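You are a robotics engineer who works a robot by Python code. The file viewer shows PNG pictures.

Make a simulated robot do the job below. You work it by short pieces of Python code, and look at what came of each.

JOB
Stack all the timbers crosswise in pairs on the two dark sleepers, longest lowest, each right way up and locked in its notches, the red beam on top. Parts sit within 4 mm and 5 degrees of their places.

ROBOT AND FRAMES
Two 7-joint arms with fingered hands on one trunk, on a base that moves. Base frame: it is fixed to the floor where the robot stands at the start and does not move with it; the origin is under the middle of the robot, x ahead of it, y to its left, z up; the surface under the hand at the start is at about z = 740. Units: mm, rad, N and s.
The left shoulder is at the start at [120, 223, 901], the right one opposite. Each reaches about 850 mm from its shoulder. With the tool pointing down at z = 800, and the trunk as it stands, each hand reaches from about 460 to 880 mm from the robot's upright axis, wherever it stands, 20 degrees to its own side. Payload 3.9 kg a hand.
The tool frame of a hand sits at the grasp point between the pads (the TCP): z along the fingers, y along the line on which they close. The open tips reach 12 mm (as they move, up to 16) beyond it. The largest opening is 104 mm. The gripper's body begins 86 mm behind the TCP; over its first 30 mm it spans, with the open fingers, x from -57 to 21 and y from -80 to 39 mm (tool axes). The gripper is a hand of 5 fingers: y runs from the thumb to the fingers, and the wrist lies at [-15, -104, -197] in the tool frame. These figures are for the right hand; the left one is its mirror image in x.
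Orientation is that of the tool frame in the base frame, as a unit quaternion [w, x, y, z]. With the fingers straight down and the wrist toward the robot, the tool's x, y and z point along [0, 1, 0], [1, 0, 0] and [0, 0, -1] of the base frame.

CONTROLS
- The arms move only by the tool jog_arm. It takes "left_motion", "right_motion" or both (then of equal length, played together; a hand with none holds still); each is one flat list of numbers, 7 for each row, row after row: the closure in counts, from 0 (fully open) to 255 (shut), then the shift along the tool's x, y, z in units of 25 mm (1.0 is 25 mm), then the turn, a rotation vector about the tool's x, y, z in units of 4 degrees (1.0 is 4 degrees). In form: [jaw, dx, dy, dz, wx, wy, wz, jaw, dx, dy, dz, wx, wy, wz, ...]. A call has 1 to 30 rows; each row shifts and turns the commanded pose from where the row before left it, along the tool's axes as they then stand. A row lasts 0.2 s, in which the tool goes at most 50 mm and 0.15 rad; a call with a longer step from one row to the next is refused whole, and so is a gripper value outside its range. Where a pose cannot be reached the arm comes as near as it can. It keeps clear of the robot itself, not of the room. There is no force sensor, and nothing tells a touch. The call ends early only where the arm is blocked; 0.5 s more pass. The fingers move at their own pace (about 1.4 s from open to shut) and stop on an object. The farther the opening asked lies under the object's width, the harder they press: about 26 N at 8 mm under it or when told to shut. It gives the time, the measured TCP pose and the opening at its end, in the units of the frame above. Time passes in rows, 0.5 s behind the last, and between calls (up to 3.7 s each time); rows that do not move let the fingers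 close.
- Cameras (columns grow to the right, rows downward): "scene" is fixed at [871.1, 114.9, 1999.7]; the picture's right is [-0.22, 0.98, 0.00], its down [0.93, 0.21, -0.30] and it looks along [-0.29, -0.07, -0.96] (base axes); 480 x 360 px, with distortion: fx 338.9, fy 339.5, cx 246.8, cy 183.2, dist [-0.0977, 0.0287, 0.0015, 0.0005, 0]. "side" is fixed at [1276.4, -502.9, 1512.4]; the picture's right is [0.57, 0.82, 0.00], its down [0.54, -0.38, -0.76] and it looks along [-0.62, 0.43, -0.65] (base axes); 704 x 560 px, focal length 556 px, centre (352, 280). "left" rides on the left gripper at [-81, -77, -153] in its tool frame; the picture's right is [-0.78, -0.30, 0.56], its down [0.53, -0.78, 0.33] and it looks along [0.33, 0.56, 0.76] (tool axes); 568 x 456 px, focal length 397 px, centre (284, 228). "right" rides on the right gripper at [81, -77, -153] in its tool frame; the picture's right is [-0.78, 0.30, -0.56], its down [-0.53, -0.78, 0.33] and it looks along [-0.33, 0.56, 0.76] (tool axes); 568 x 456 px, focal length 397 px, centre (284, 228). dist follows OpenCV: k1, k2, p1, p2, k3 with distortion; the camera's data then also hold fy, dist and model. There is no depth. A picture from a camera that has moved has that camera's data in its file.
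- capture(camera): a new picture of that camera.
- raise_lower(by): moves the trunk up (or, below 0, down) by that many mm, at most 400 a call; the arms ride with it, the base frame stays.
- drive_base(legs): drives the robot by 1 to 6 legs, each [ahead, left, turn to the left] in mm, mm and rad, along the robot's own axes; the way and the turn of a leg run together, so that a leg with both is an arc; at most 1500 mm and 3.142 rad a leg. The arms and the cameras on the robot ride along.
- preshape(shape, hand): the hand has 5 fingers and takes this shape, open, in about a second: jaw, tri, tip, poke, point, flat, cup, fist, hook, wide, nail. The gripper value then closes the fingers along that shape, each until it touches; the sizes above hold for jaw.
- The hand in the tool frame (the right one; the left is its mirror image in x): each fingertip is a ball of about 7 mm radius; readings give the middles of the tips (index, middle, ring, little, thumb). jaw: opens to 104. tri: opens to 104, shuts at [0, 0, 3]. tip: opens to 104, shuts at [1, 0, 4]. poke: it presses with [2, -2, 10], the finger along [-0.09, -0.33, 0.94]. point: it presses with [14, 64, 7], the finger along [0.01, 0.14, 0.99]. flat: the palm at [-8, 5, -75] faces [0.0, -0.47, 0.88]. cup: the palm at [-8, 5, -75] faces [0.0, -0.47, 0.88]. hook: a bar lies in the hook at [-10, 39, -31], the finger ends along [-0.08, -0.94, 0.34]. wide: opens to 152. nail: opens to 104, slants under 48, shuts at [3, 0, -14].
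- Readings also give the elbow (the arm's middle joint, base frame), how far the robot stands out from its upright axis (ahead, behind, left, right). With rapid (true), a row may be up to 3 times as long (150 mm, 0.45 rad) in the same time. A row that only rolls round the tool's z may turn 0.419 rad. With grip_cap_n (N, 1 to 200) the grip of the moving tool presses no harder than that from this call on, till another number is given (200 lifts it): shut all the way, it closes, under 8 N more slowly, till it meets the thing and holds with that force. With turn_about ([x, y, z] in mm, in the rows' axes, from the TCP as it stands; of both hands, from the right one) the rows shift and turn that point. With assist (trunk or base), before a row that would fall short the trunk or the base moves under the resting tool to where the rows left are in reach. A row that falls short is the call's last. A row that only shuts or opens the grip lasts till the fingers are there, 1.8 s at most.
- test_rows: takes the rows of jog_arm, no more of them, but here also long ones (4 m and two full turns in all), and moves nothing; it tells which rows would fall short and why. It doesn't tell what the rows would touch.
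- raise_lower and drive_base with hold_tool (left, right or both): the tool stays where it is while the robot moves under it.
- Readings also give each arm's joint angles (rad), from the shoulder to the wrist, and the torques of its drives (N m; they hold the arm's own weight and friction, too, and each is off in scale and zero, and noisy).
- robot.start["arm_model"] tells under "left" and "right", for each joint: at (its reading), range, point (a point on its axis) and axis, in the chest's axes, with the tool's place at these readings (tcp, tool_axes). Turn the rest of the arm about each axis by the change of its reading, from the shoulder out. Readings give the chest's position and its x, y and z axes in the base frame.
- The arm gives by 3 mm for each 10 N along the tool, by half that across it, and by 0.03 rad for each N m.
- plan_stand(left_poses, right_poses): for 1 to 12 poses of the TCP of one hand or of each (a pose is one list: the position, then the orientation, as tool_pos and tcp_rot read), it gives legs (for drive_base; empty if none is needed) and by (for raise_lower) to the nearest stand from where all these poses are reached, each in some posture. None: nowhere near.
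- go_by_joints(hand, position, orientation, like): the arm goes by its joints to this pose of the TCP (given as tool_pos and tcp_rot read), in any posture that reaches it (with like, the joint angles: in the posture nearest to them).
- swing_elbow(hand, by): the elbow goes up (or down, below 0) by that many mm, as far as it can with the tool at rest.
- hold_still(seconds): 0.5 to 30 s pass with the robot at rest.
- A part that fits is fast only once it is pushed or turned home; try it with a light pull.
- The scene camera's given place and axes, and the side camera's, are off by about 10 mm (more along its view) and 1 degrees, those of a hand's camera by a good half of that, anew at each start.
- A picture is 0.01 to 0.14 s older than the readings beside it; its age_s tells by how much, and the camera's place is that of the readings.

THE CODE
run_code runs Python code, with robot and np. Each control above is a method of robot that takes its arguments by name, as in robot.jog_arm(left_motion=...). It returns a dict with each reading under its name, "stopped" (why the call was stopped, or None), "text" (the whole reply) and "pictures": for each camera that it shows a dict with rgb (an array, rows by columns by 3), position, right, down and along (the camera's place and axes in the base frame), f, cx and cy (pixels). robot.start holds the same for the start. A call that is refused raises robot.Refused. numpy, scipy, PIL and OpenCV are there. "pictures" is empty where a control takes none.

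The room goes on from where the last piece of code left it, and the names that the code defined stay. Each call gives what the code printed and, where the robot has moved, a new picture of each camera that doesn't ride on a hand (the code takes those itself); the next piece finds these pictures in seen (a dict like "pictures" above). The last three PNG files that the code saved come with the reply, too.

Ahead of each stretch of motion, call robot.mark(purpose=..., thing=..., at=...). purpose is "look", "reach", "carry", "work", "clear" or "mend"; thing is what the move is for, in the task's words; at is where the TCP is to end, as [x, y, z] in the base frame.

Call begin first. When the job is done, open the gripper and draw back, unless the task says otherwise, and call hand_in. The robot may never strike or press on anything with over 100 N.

Request:
begin()

```text
The code runs in /workdir/runs/start0.
time: 0.0
left_tool_pos: [428.9, 426.5, 1077.1]
left_tcp_rot: [-0.001, 0.707, 0.707, -0.002]
left_gripper_width: 103.5
left_shape: jaw
left_fingertips: [[-6.0, 57.6, 3.3], [11.3, 59.3, 4.6], [28.0, 60.0, -0.2], [43.0, 57.0, -18.4], [0.1, -59.1, 1.6]]
left_joint angles: [2.95, 1.206, -1.438, 1.55, 1.689, -2.014, 0.379]
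left_joint torques: [5.17, -9.87, 3.21, -0.82, -0.31, 0.62, 0.01]
left_elbow: [192.8, 525.7, 1016.0]
right_tool_pos: [434.5, -53.8, 991.0]
right_tcp_rot: [0.0, 0.707, 0.707, -0.001]
right_gripper_width: 103.4
right_shape: jaw
right_fingertips: [[5.4, 58.1, 3.1], [-10.8, 59.2, 3.8], [-28.0, 58.3, -0.3], [-43.1, 56.8, -19.3], [-0.1, -58.2, 1.6]]
right_joint angles: [2.508, 0.424, -1.089, 1.955, -1.499, 2.012, -1.62]
right_joint torques: [11.47, 0.02, 3.76, -2.91, -0.54, -0.06, 0.03]
right_elbow: [379.8, -342.5, 1066.9]
trunk travel left (down, up): [-54.0, 338.0]
robot x, y, heading: [1.7, -1.1, 0.001]
stands out: [509.0, 456.0, 586.0, 412.0]
chest position: [85.9, 1.9, 915.8]
chest axes: [[0.9198, -0.0006, -0.3925], [0.0, 1.0, -0.0015], [0.3925, 0.0014, 0.9198]]
at 0 s; pictures: scene, side
```

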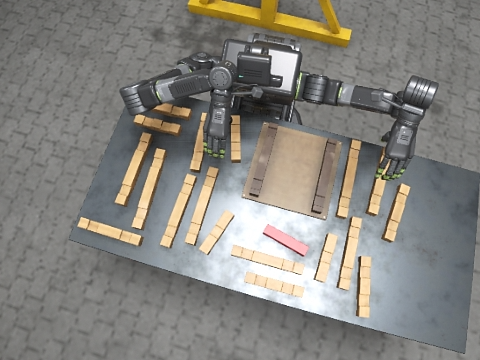

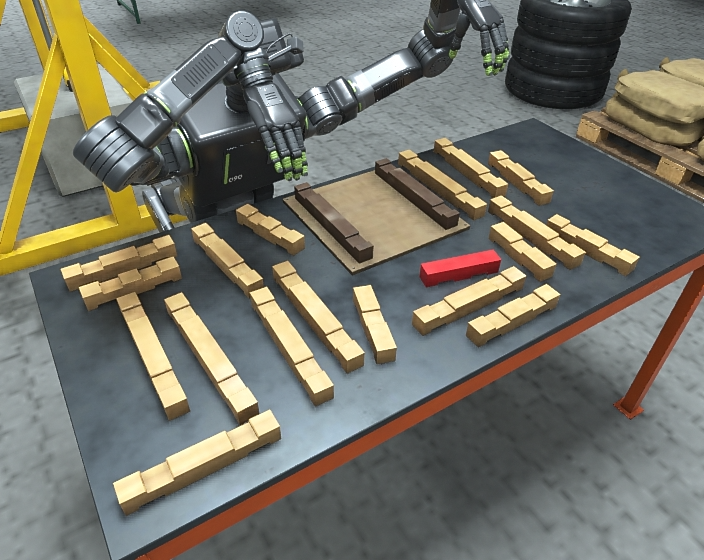

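```python
import numpy as np, cv2, os
from PIL import Image
print(robot.start.keys())
for k,v in robot.start['pictures'].items():
    print(k, {a:(b if a!='rgb' else b.shape) for a,b in v.items()})
print(robot.start['arm_model'])
print([m for m in dir(robot) if not m.startswith('_')])
S=robot.start['pictures']
Image.fromarray(S['scene']['rgb']).resize((1440,1080),Image.LANCZOS).save('scene_big.png')
Image.fromarray(S['side']['rgb']).resize((1408,1120),Image.LANCZOS).save('side_big.png')
print(os.getcwd(), os.listdir('.'))
```

```text
dict_keys(['stopped', 'text', 'time', 'left_tool_pos', 'left_tcp_rot', 'left_gripper_width', 'left_shape', 'left_fingertips', 'left_joint angles', 'left_joint torques', 'left_elbow', 'right_tool_pos', 'right_tcp_rot', 'right_gripper_width', 'right_shape', 'right_fingertips', 'right_joint angles', 'right_joint torques', 'right_elbow', 'trunk travel left (down, up)', 'robot x, y, heading', 'stands out', 'chest position', 'chest axes', 'pictures', 'arm_model'])
scene {'position': array([ 871.1,  114.9, 1999.7]), 'right': array([-0.2215,  0.9752,  0.    ]), 'down': array([ 0.9314,  0.2115, -0.2964]), 'along': array([-0.289 , -0.0656, -0.9551]), 'f': 338.9, 'cx': 246.8, 'cy': 183.2, 'fy': 339.5, 'dist': array([-0.0977,  0.0287,  0.0015,  0.0005,  0.    ]), 'model': 'radial', 'age_s': 0.029, 'rgb': (360, 480, 3)}
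right {'position': array([ 356.2,   27.4, 1142.7]), 'right': array([ 0.2959, -0.7762,  0.5569]), 'down': array([-0.7776, -0.5343, -0.3314]), 'along': array([ 0.5547, -0.335 , -0.7616]), 'f': 396.6, 'cx': 284.0, 'cy': 228.0, 'age_s': 0.016, 'rgb': (456, 568, 3)}
left {'position': array([ 352.4,  344.7, 1231. ]), 'right': array([-0.2963, -0.7768, -0.5558]), 'down': array([-0.7769,  0.5344, -0.3327]), 'along': array([ 0.5554,  0.3333, -0.7618]), 'f': 396.6, 'cx': 284.0, 'cy': 228.0, 'age_s': 0.039, 'rgb': (456, 568, 3)}
side {'position': array([1276.4, -502.9, 1512.4]), 'right': array([0.5737, 0.8191, 0.    ]), 'down': array([ 0.5363, -0.3756, -0.7558]), 'along': array([-0.6191,  0.4336, -0.6548]), 'f': 556.3, 'cx': 352.0, 'cy': 280.0, 'age_s': 0.025, 'rgb': (560, 704, 3)}
{'left': {'at': [2.94891, 1.20532, -1.43728, 1.5502, 1.68913, -2.01341, 0.37926], 'range': [[-1.15192, 2.96706], [-0.40143, 2.56563], [-2.56563, 2.56563], [0.03491, 2.51327], [-2.86234, 2.86234], [-2.00713, 2.00713], [-3.00197, 3.00197]], 'point': [[37.4, 152.2, 0.2], [37.3, 221.7, 0.2], [43.9, 313.4, 34.9], [60.2, 520.4, 134.3], [65.9, 506.7, 232.0], [75.3, 437.5, 425.4], [123.1, 437.6, 398.1]], 'axis': [[0.0006, -1.0, -0.0014], [-0.982, -0.0009, 0.1889], [-0.067, -0.9335, -0.3523], [0.9968, -0.0469, -0.0653], [-0.0458, 0.3362, -0.9407], [-0.1833, -0.9285, -0.3229], [-0.8677, -0.0016, 0.4971]], 'slides': [False, False, False, False, False, False, False], 'tcp': [249.0, 422.9, 285.2], 'tool_axes': [[-0.0009, 1.0, 0.0017], [0.9192, 0.0001, 0.3939], [0.3938, 0.0019, -0.9192]]}, 'right': {'at': [2.50821, 0.42446, -1.08943, 1.95425, -1.49976, 2.01167, -1.62036], 'range': [[-1.15192, 2.96706], [-0.40143, 2.56563], [-2.56563, 2.56563], [0.03491, 2.51327], [-2.86234, 2.86234], [-2.00713, 2.00713], [-3.00197, 3.00197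]], 'point': [[37.6, -154.9, -0.3], [37.6, -224.4, -0.4], [90.4, -265.0, 71.9], [210.6, -343.4, 251.9], [185.6, -257.7, 294.2], [113.9, -72.1, 346.2], [161.6, -72.0, 318.8]], 'axis': [[0.0006, -1.0, -0.0014], [0.8076, 0.0013, -0.5897], [0.5376, -0.4125, 0.7354], [-0.828, -0.4229, 0.3681], [-0.3487, 0.9026, 0.2525], [-0.4967, 0.0505, -0.8665], [0.8676, 0.0015, -0.4973]], 'slides': [False, False, False, False, False, False, False], 'tcp': [287.5, -56.7, 206.0], 'tool_axes': [[-0.0008, 1.0, 0.0016], [0.9193, 0.0001, 0.3936], [0.3936, 0.0018, -0.9193]]}}
['Refused', 'start']
/workdir/runs/start0 ['now.json', '.link', '.new', '.mark', 'side_big.png', '.shown', 'printed.txt', 'scene_big.png', 'pics']
at 0 s; pictures: scene_big.png, side_big.png
```

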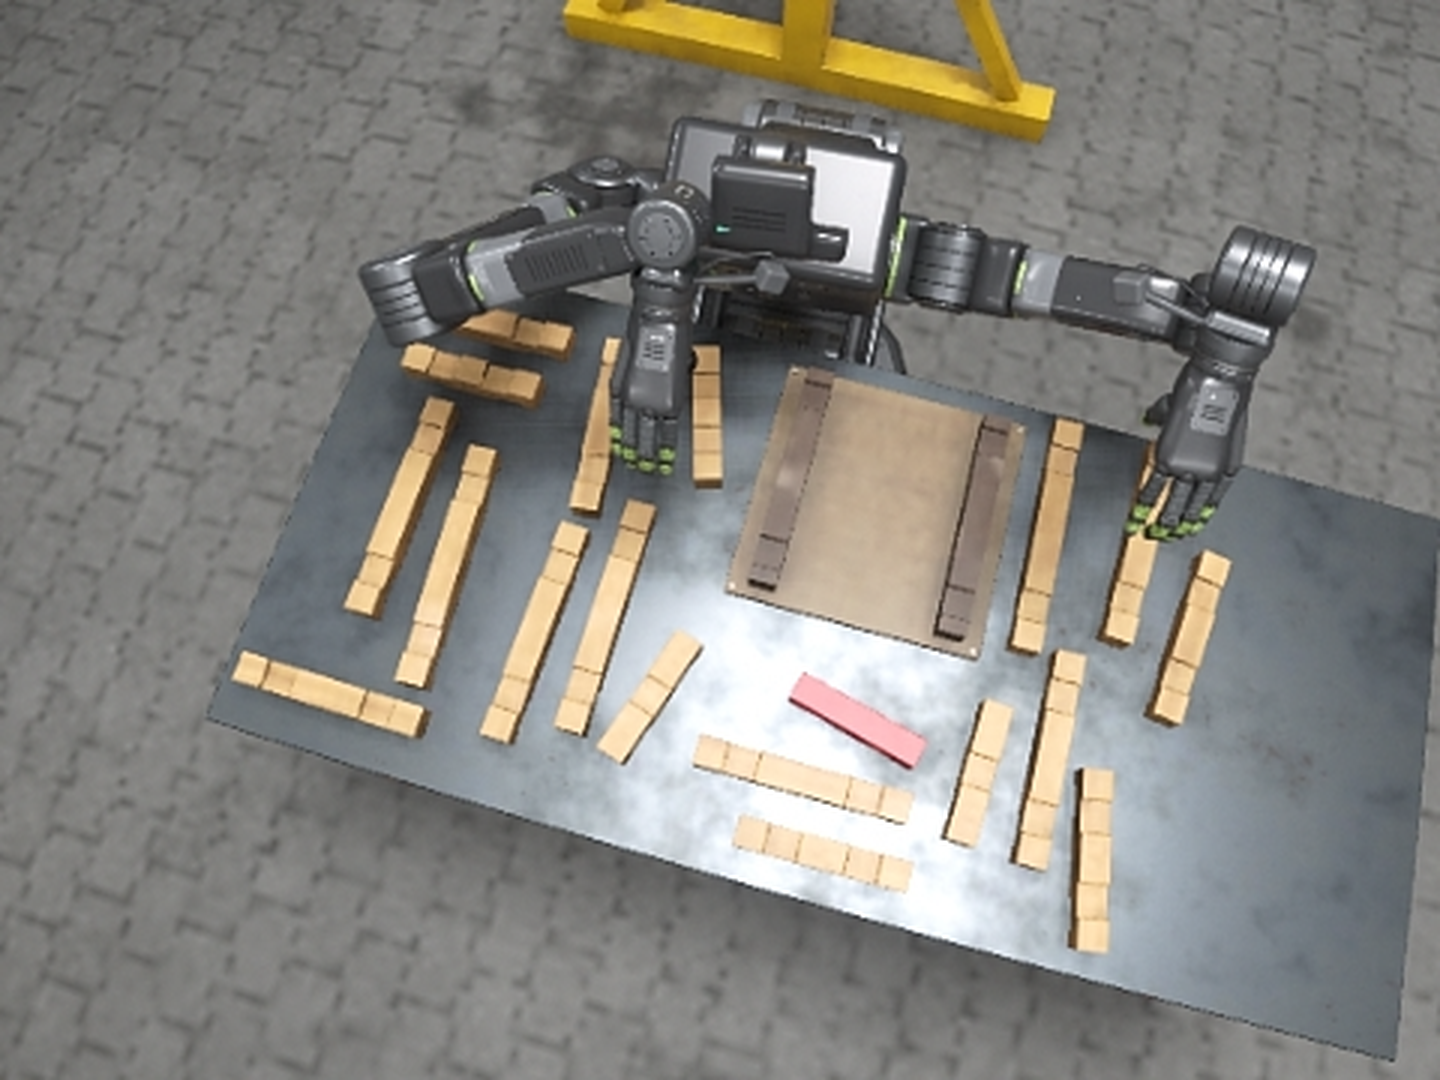

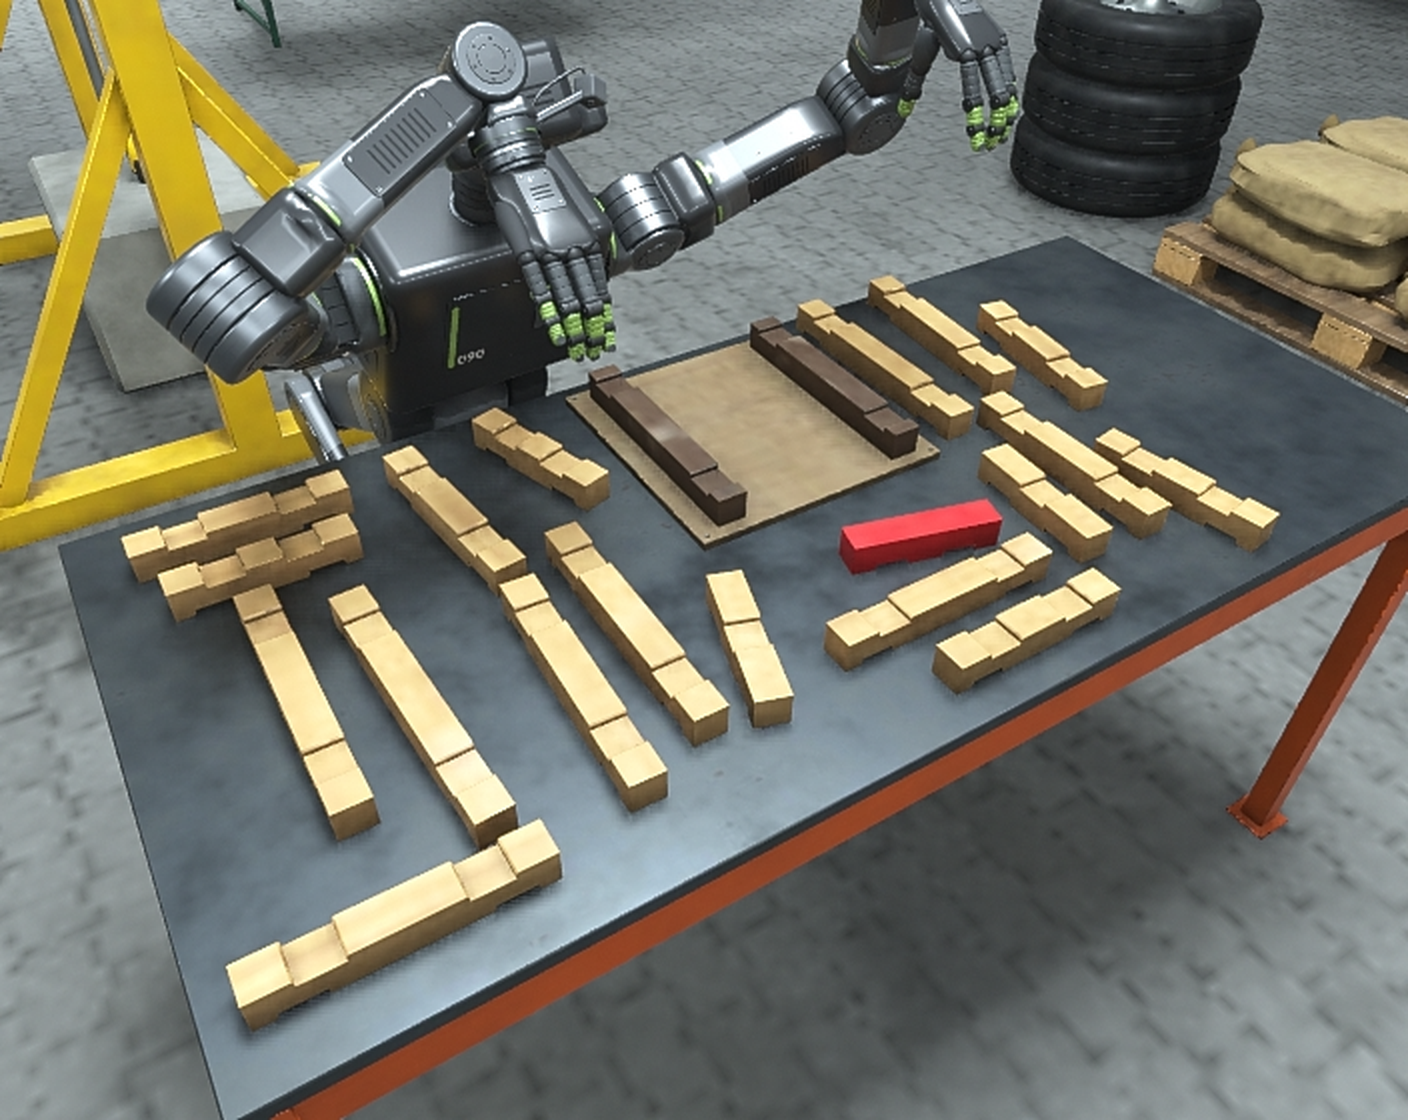

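```python
Image.fromarray(S['left']['rgb']).resize((1136,912),Image.LANCZOS).save('l_big.png')
Image.fromarray(S['right']['rgb']).resize((1136,912),Image.LANCZOS).save('r_big.png')
print(os.listdir('pics'))
```

```text
['001_scene.png', '000_scene.png', '000_left.json', '000_left.png', '000_scene.json', '001_side.png', '001_side.json', '000_right.png', '000_side.json', '001_scene.json', '000_right.json', '000_side.png']
at 0 s; pictures: l_big.png, r_big.png
```

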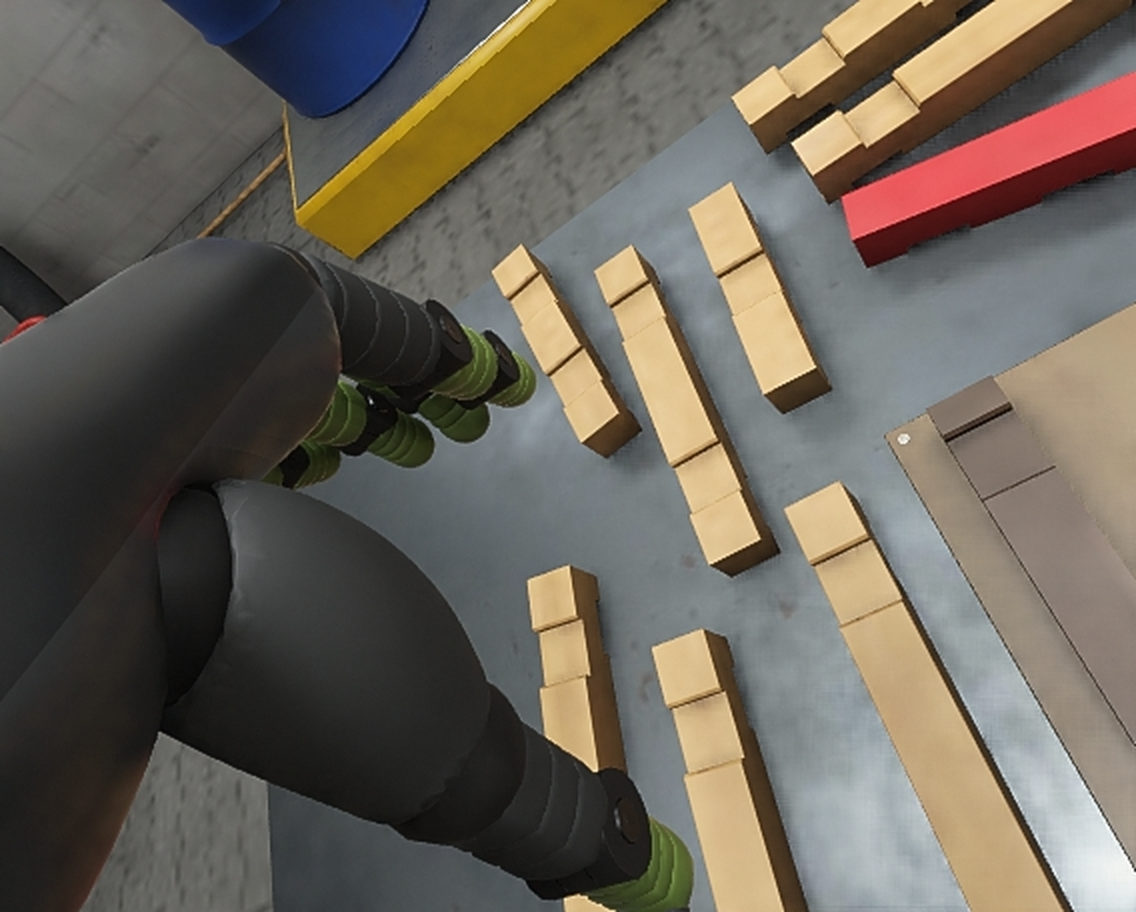

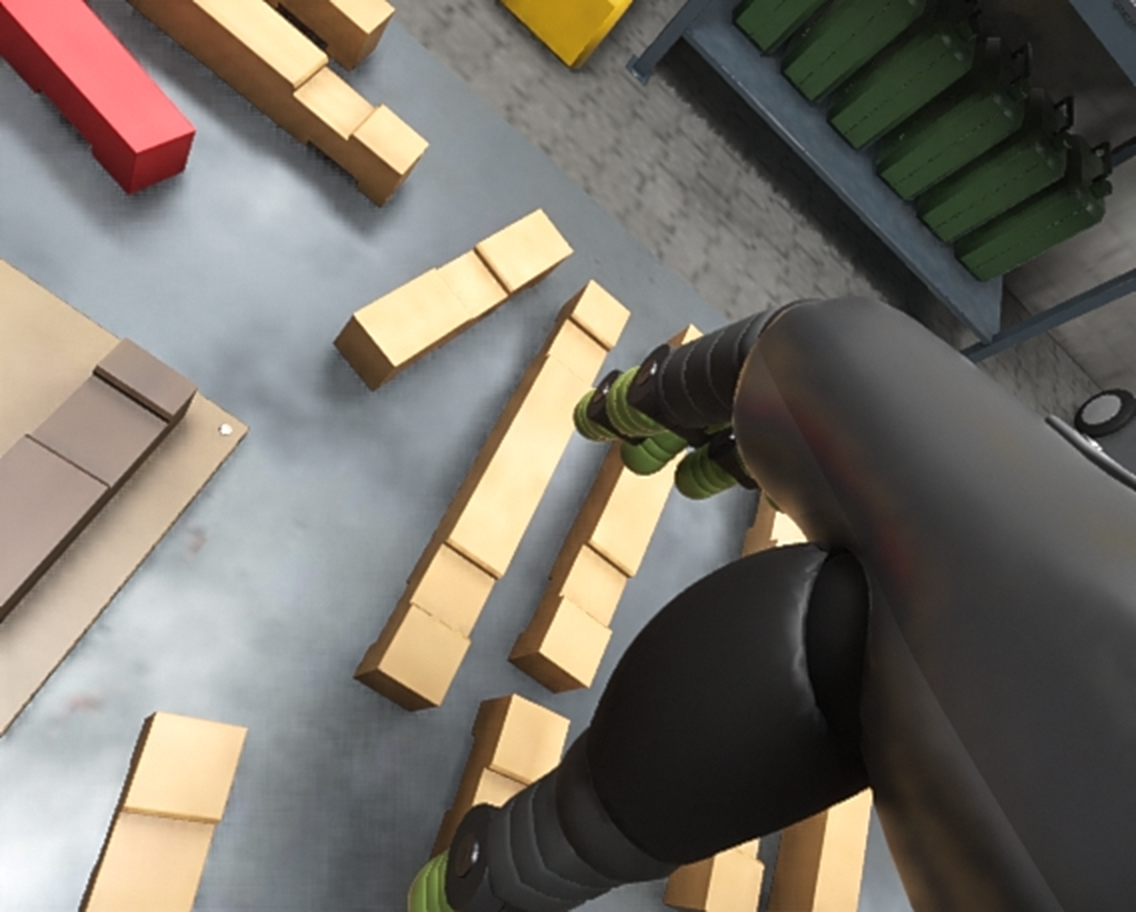

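```python
src = r'''
import numpy as np, cv2
from PIL import Image
from scipy.spatial.transform import Rotation as Rot
def camR(c): 
    R=np.array([c['right'],c['down'],c['along']],float)
    U,_,Vt=np.linalg.svd(R); return U@Vt
def proj(c,P):
    P=np.atleast_2d(np.asarray(P,float))
    X=(P-c['position'])@camR(c).T
    x=X[:,0]/X[:,2]; y=X[:,1]/X[:,2]
    if c.get('dist') is not None:
        k1,k2,p1,p2,k3=c['dist']; r2=x*x+y*y
        g=1+k1*r2+k2*r2**2+k3*r2**3
        x,y=x*g+2*p1*x*y+p2*(r2+2*x*x), y*g+p1*(r2+2*y*y)+2*p2*x*y
    return np.stack([c['f']*x+c['cx'],c.get('fy',c['f'])*y+c['cy']],1)
def ray(c,uv):
    uv=np.atleast_2d(np.asarray(uv,float))
    x=(uv[:,0]-c['cx'])/c['f']; y=(uv[:,1]-c['cy'])/c.get('fy',c['f'])
    if c.get('dist') is not None:
        k1,k2,p1,p2,k3=c['dist']; x0,y0=x.copy(),y.copy()
        for i in range(20):
            r2=x*x+y*y; g=1+k1*r2+k2*r2**2+k3*r2**3
            x,y=(x0-2*p1*x*y-p2*(r2+2*x*x))/g,(y0-p1*(r2+2*y*y)-2*p2*x*y)/g
    d=np.stack([x,y,np.ones_like(x)],1)@camR(c)
    return d/np.linalg.norm(d,axis=1,keepdims=True)
def back(c,uv,z):
    d=ray(c,uv); t=(z-c['position'][2])/d[:,2]
    return c['position']+d*t[:,None]
def q2R(q): return Rot.from_quat([q[1],q[2],q[3],q[0]]).as_matrix()
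def R2q(R):
    q=Rot.from_matrix(R).as_quat(); return [q[3],q[0],q[1],q[2]]
def crop(img,x0,y0,x1,y1,s,name,grid=10):
    im=Image.fromarray(img[y0:y1,x0:x1]).resize(((x1-x0)*s,(y1-y0)*s),Image.BICUBIC)
    a=np.array(im)
    if grid:
        for x in range((x0+grid-1)//grid*grid,x1,grid):
            X=int((x-x0)*s); cv2.line(a,(X,0),(X,8),(255,255,0),1)
            if x%(2*grid)==0: cv2.putText(a,str(x),(X-10,20),0,0.4,(255,255,0),1)
        for y in range((y0+grid-1)//grid*grid,y1,grid):
            Y=int((y-y0)*s); cv2.line(a,(0,Y),(8,Y),(255,255,0),1)
            if y%(2*grid)==0: cv2.putText(a,str(y),(10,Y+4),0,0.4,(255,255,0),1)
    Image.fromarray(a).save(name)
    return a
'''
open('lib.py','w').write(src); exec(src)
crop(S['side']['rgb'],100,390,300,530,7,'c1.png')
crop(S['side']['rgb'],400,200,650,360,6,'c2.png')
crop(S['side']['rgb'],220,130,500,290,5,'c3.png')
```

```text
at 0 s; pictures: c1.png, c2.png, c3.png
```

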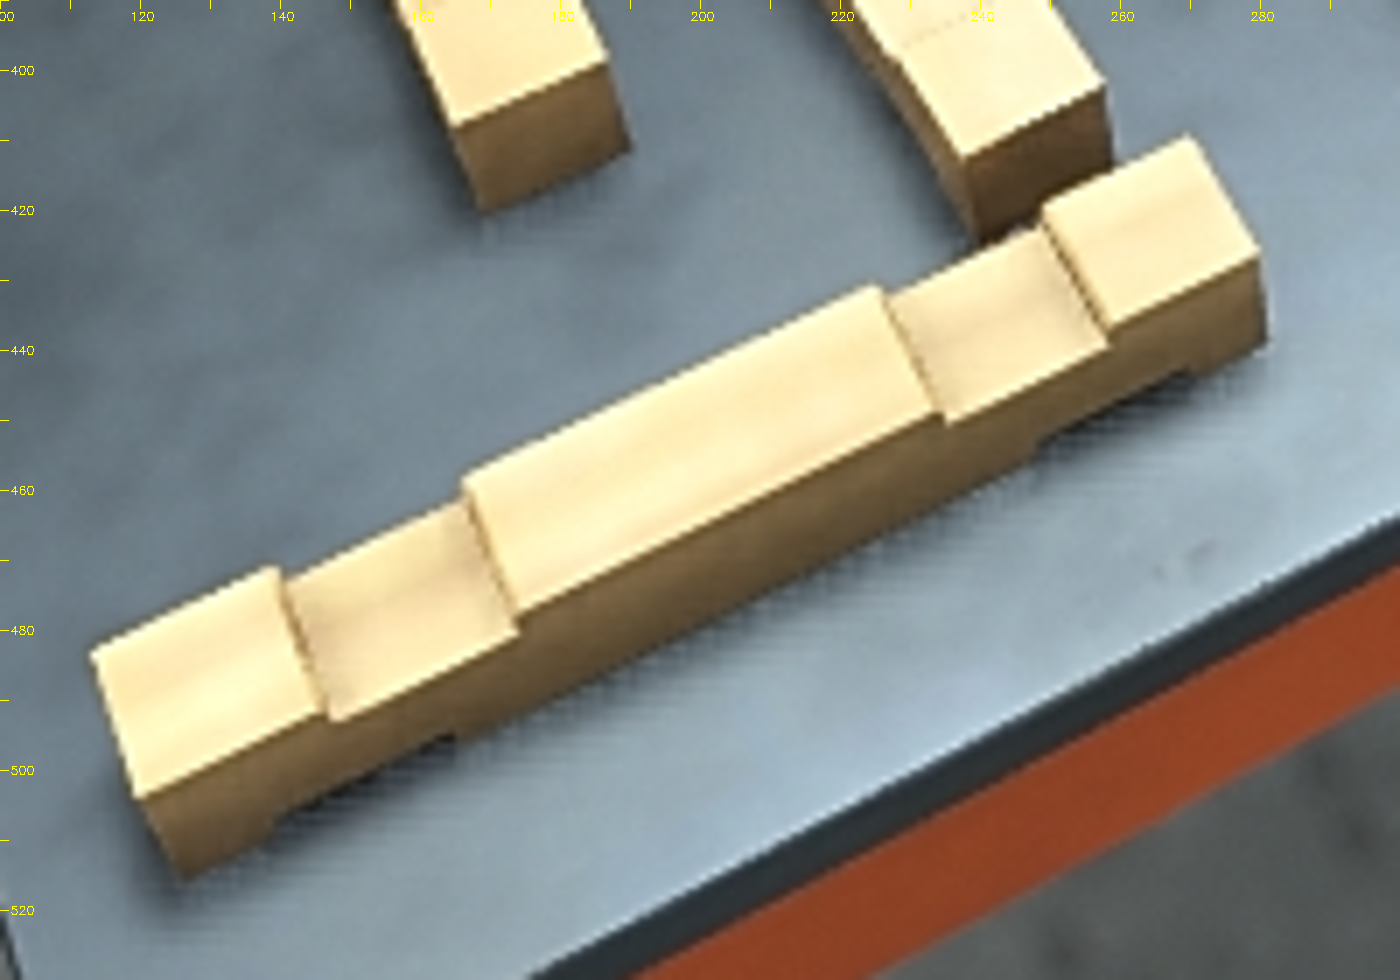

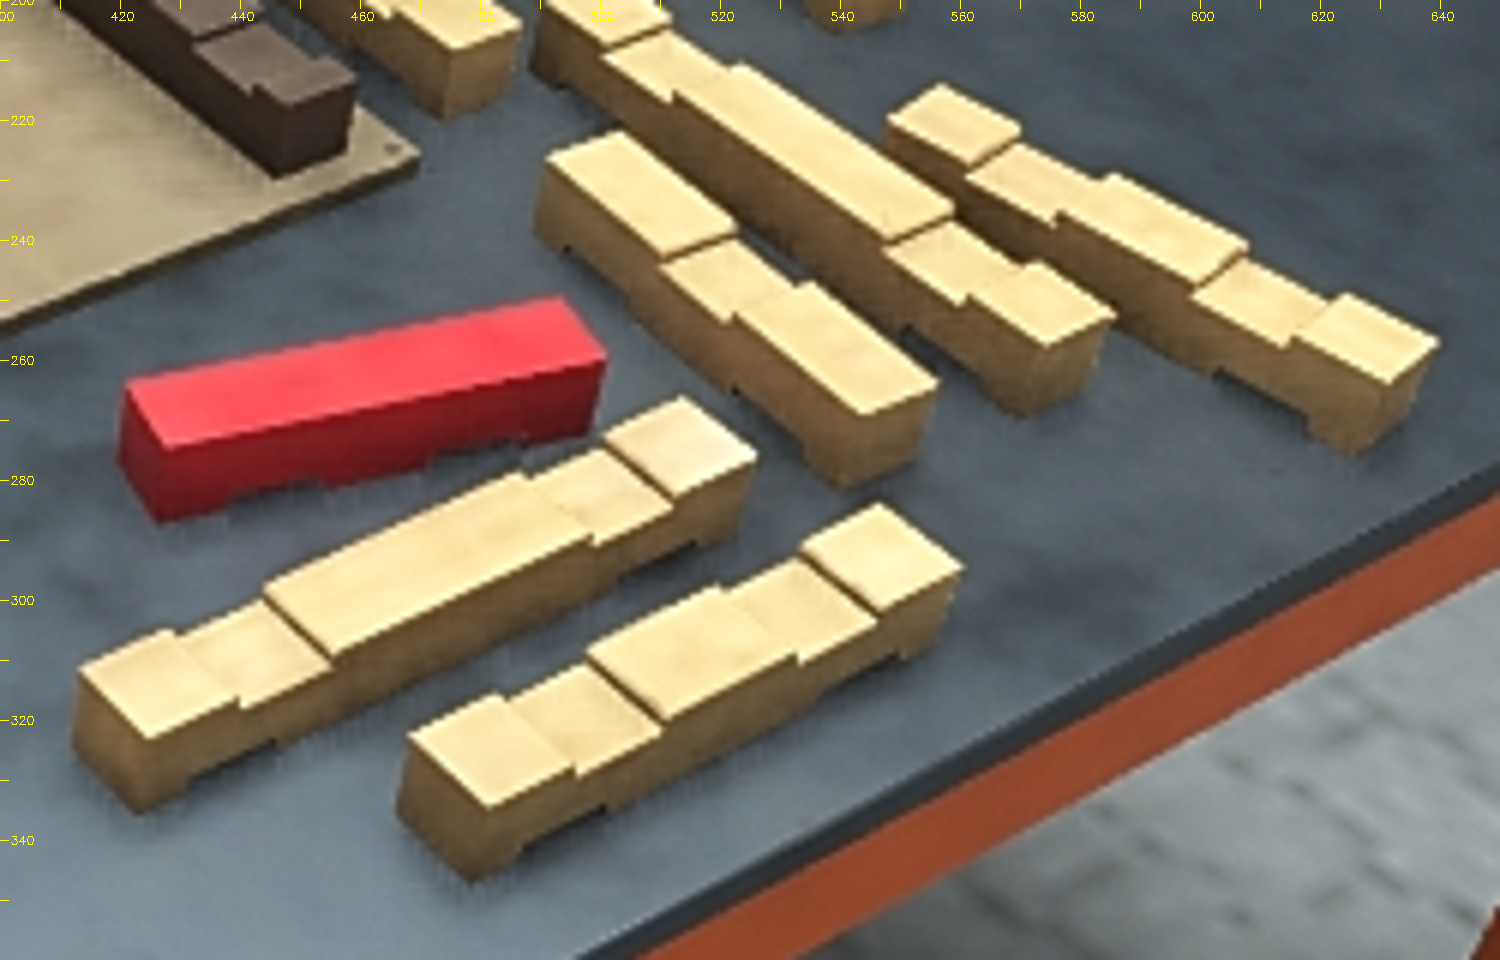

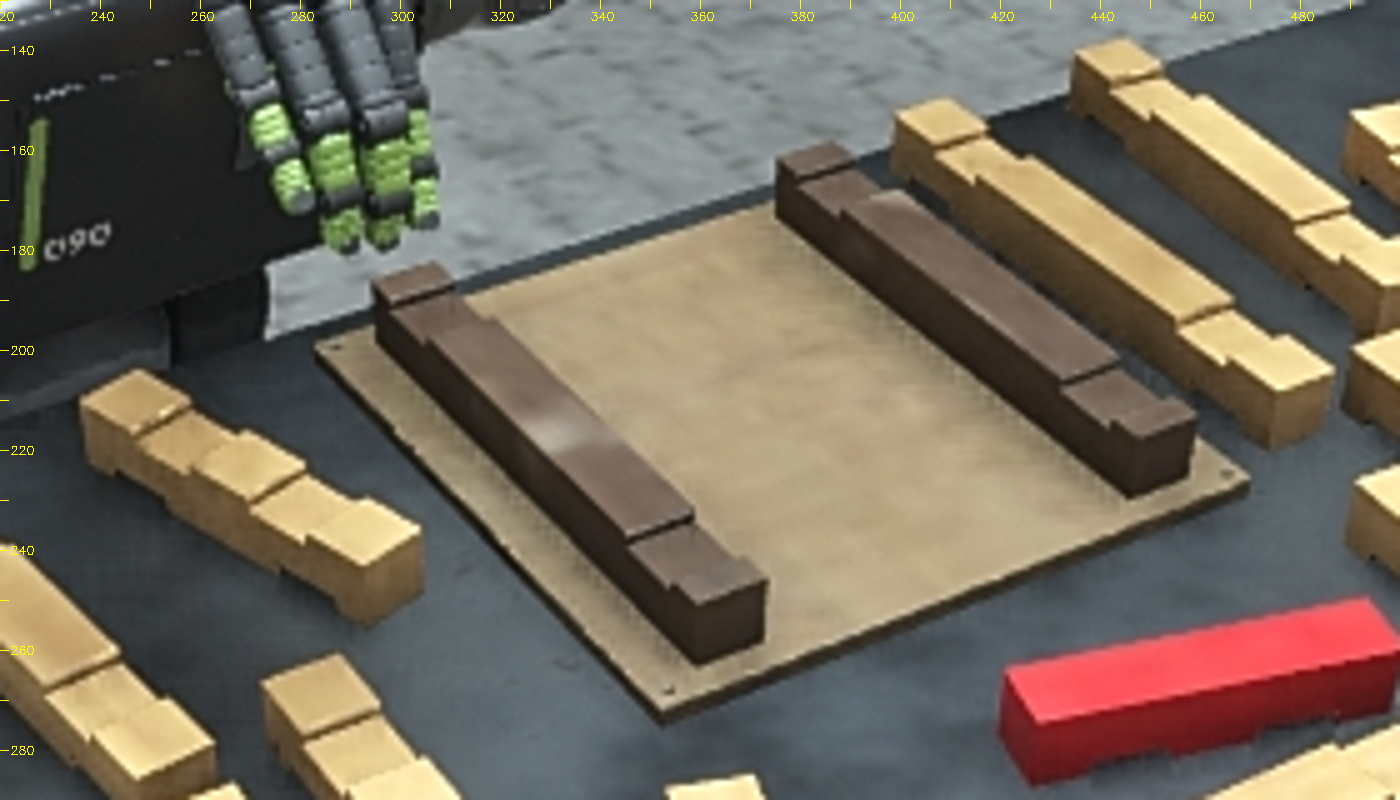

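```python
crop(S['side']['rgb'],50,210,280,430,5,'c1.png')
crop(S['side']['rgb'],220,240,420,415,6,'c2.png')
crop(S['side']['rgb'],380,125,600,245,6,'c3.png')
```

```text
at 0 s; pictures: c1.png, c2.png, c3.png
```

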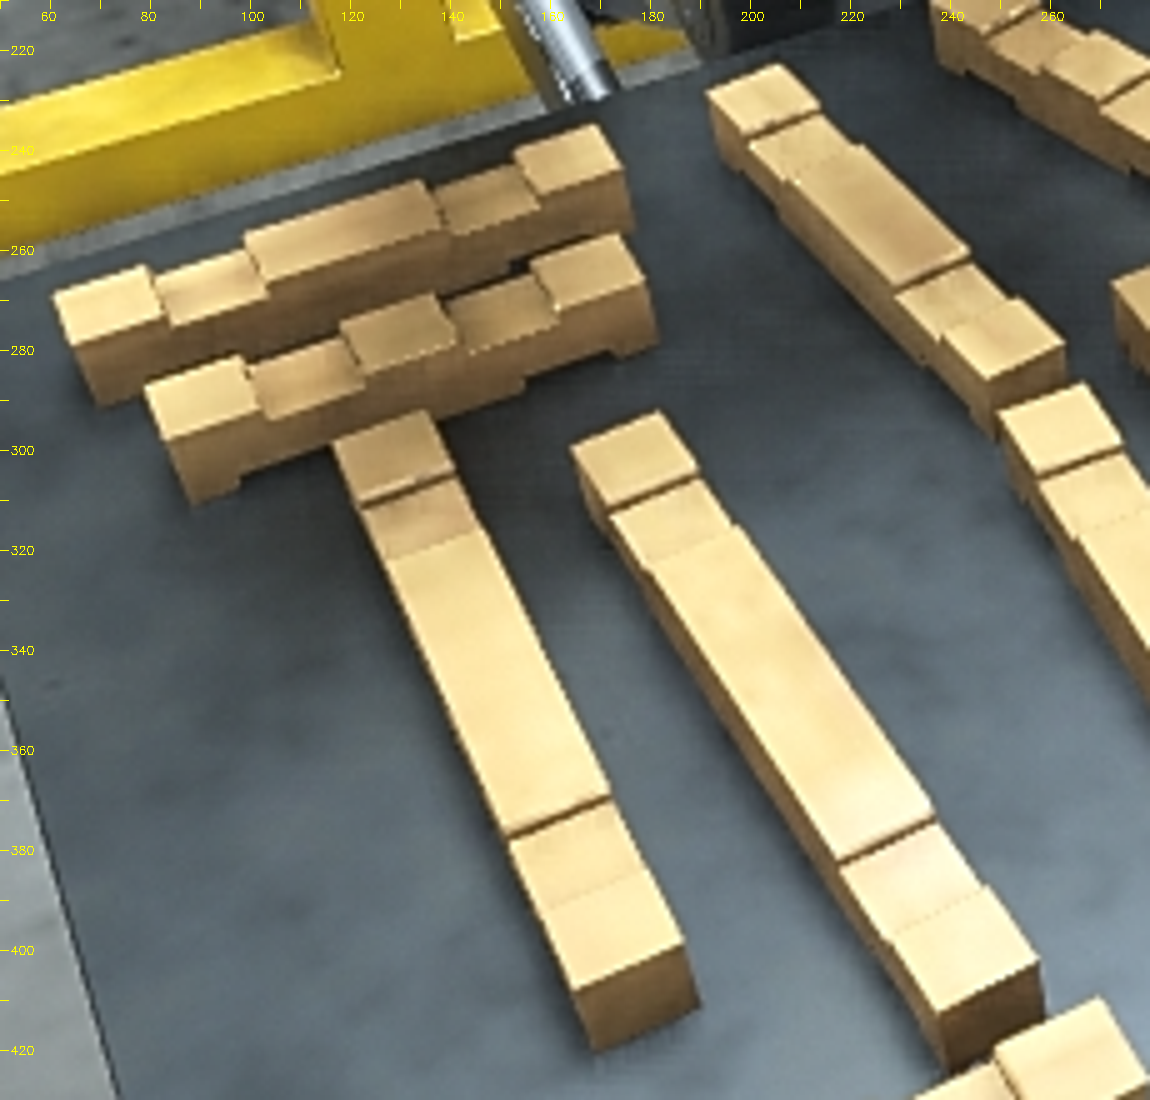

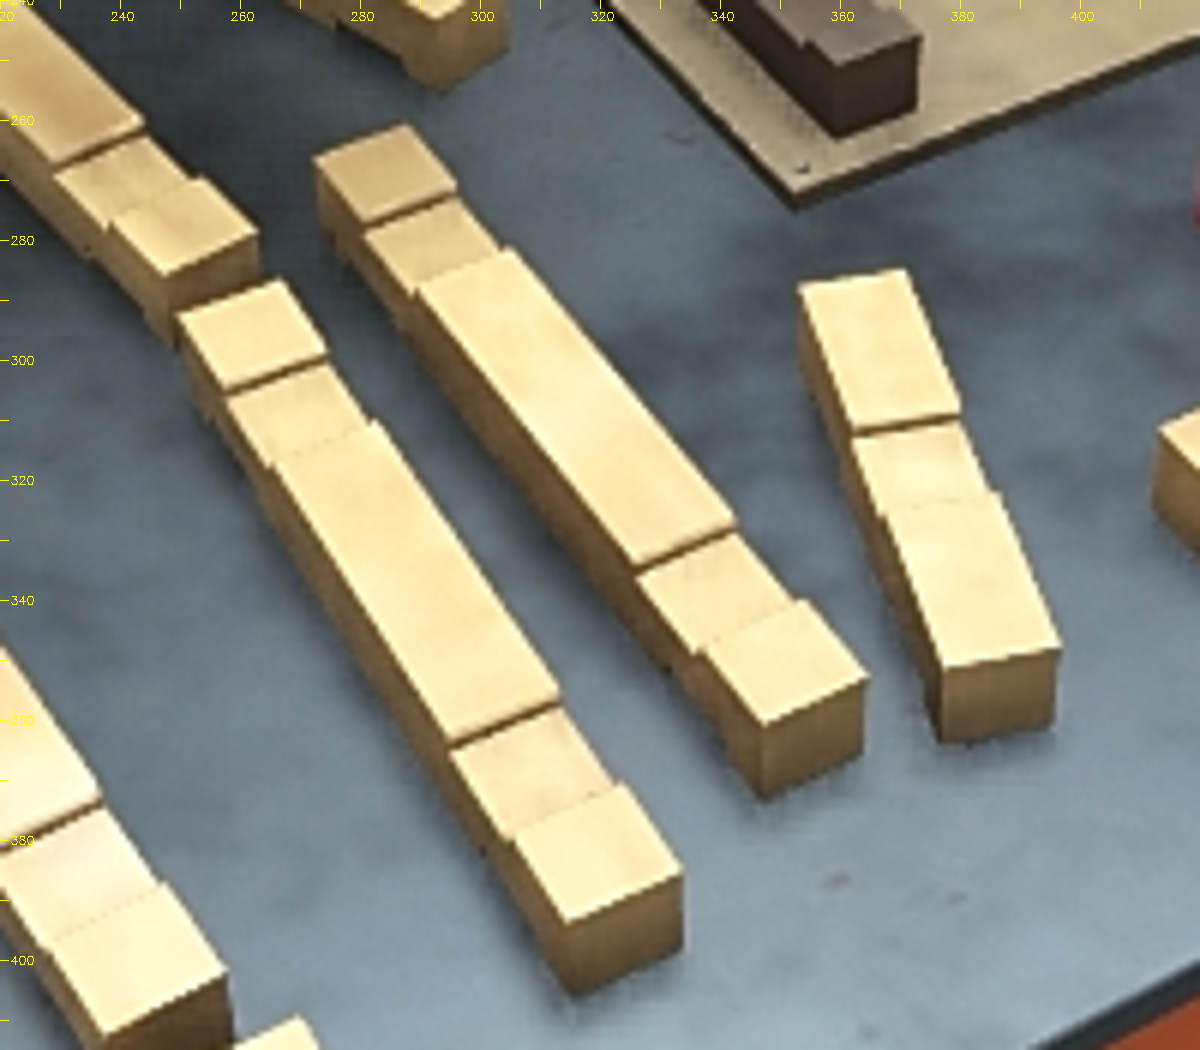

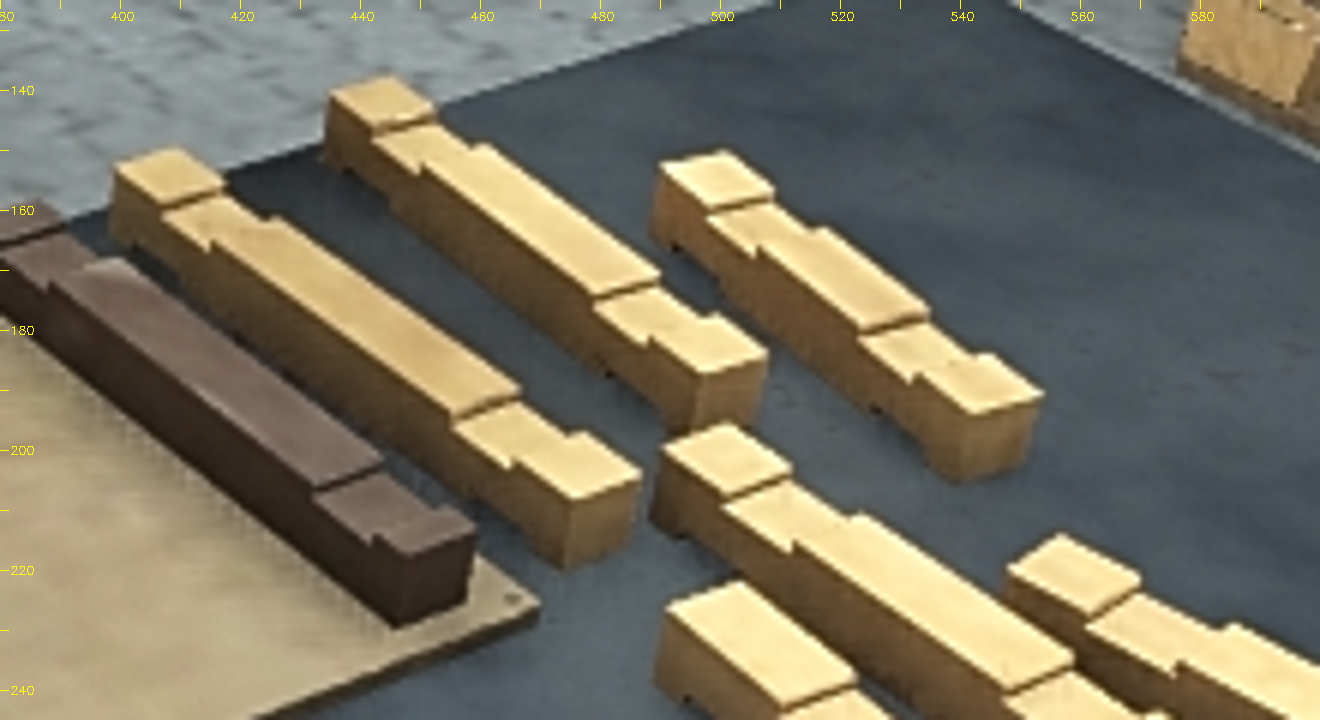

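```python
def cc(o,pts): return np.array(pts,float)/o[2]+np.array(o[:2])
A=(100,390,7);B=(400,200,6);C=(220,130,5);D=(50,210,5);E=(220,240,6);F=(380,125,6)
tops={
'T1':cc(D,[(52,294),(77,346),(623,170),(596,124)]),
'T2':cc(D,[(144,388),(170,438),(646,280),(618,233)]),
'T3':cc(D,[(332,442),(427,410),(685,943),(574,991)]),
'T4':cc(D,[(570,448),(659,410),(1041,961),(940,1011)]),
'T5':cc(A,[(90,654),(137,797),(1260,252),(1190,133)]),
'T6':cc(D,[(706,92),(779,63),(1065,342),(988,379)]),
'T7':cc(C,[(79,397),(138,369),(424,532),(366,564)]),
'T8':cc(E,[(177,314),(281,280),(683,873),(568,922)]),
'T9':cc(E,[(312,158),(406,124),(869,677),(765,724)]),
'T10':cc(E,[(798,285),(904,269),(1061,646),(944,668)]),
'T11':cc(B,[(78,670),(148,739),(757,455),(683,395)]),
'T12':cc(B,[(408,736),(489,808),(965,567),(879,503)]),
'T13':cc(B,[(545,158),(622,130),(939,383),(864,416)]),
'T14':np.vstack([cc(F,[(663,447),(730,422)]),cc(B,[(1116,316),(1044,347)])]),
'T15':cc(B,[(886,119),(940,84),(1440,342),(1390,384)]),
'T16':cc(F,[(114,164),(179,148),(643,474),(574,500)]),
'T17':cc(F,[(329,91),(392,76),(769,353),(701,373)]),
'T18':cc(F,[(659,165),(725,150),(1045,394),(975,415)]),
'RED':cc(B,[(125,384),(168,448),(607,356),(562,297)]),
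'SR':cc(C,[(373,283),(434,263),(768,579),(701,603)]),
'SL':cc(C,[(776,158),(834,141),(1197,413),(1137,436)]),
}
init={}
for k,t in tops.items():
    P=back(S['side'],t,772)
    a=(P[0]+P[1])/2;b=(P[2]+P[3])/2
    L=np.linalg.norm(b-a); c=(a+b)/2; ang=np.arctan2(*(b-a)[[1,0]])
    n=np.array([-np.sin(ang),np.cos(ang),0])
    w=(abs((P[1]-P[0])@n)+abs((P[2]-P[3])@n))/2
    init[k]=(c[0],c[1],ang,L,w)
for k,v in sorted(init.items(),key=lambda kv:-kv[1][3]): print(k,np.round([v[0],v[1],np.degrees(v[2]),v[3],v[4]],1))
# height from T5 vertical edge
for top,bot in [((137,797),(187,881)),((1260,252),(1268,345))]:
    p=back(S['side'],cc(A,[top]),772)[0]
    zs=np.arange(720,770,0.25); e=[np.linalg.norm(proj(S['side'],[p[0],p[1],z])[0]-cc(A,[bot])[0]) for z in zs]
    print(772-zs[np.argmin(e)],min(e))
p=back(S['side'],cc(A,[(137,797),(325,711),(333,722),(520,632),(517,615),(940,410),(945,425),(1108,346),(1110,328),(1260,252)]),772); print(np.round(p,1))
p=back(S['side'],cc(A,[(187,881),(273,838),(457,745),(1037,460),(1192,382),(1268,345)]),740); print(np.round(p,1))
```

```text
T4 [ 574.7 -328.5   -0.   323.4   36.2]
T16 [372.4 408.8  -4.1 321.8  35.4]
SR [353.9  83.8  -3.4 309.6  34.7]
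SL [368.2 326.7  -3.7 307.7  36.7]
T3 [ 510.5 -412.2   -3.2  304.9   36.7]
T9 [ 597.3 -115.4   -3.4  303.6   35.9]
T8 [ 634.9 -195.7   -5.4  285.5   35.9]
T17 [355.1 529.3  -8.4 284.5  35.7]
T14 [658.  444.3  -4.4 265.4  36.1]
T11 [744.4 159.   86.6 260.8  36.6]
T6 [ 343.8 -183.8    3.4  251.5   36.5]
T5 [ 770.1 -425.5   86.2  245.9   36.6]
T18 [470.9 601.8 -12.1 231.4  36.7]
T1 [ 226.7 -375.1   86.3  228.6   40. ]
T15 [765.  508.2   4.4 209.9  36.1]
T12 [824.2 197.6  86.9 206.9  37.1]
T7 [300.6 -52.6  13.1 197.4  34.1]
T2 [ 306.8 -377.8   85.9  191.9   36.6]
T10 [684.9 -38.5 -20.9 174.9  36.3]
T13 [693.  362.8  -7.4 173.6  36.9]
RED [660.7 210.7  72.2 169.2  35.9]
35.5 0.4160461175566574
36.25 0.77769901800896
[[ 780.  -549.1  772. ]
 [ 783.6 -512.3  772. ]
 [ 786.9 -511.8  772. ]
 [ 789.7 -473.6  772. ]
 [ 785.8 -472.7  772. ]
 [ 792.2 -380.2  772. ]
 [ 796.2 -380.9  772. ]
 [ 798.9 -343.2  772. ]
 [ 795.1 -340.7  772. ]
 [ 796.8 -304.2  772. ]]
[[ 782.2 -548.3  740. ]
 [ 783.3 -531.   740. ]
 [ 785.5 -492.7  740. ]
 [ 795.1 -362.8  740. ]
 [ 797.4 -325.1  740. ]
 [ 798.9 -306.3  740. ]]
at 0 s; pictures: none, as the robot has not moved
```

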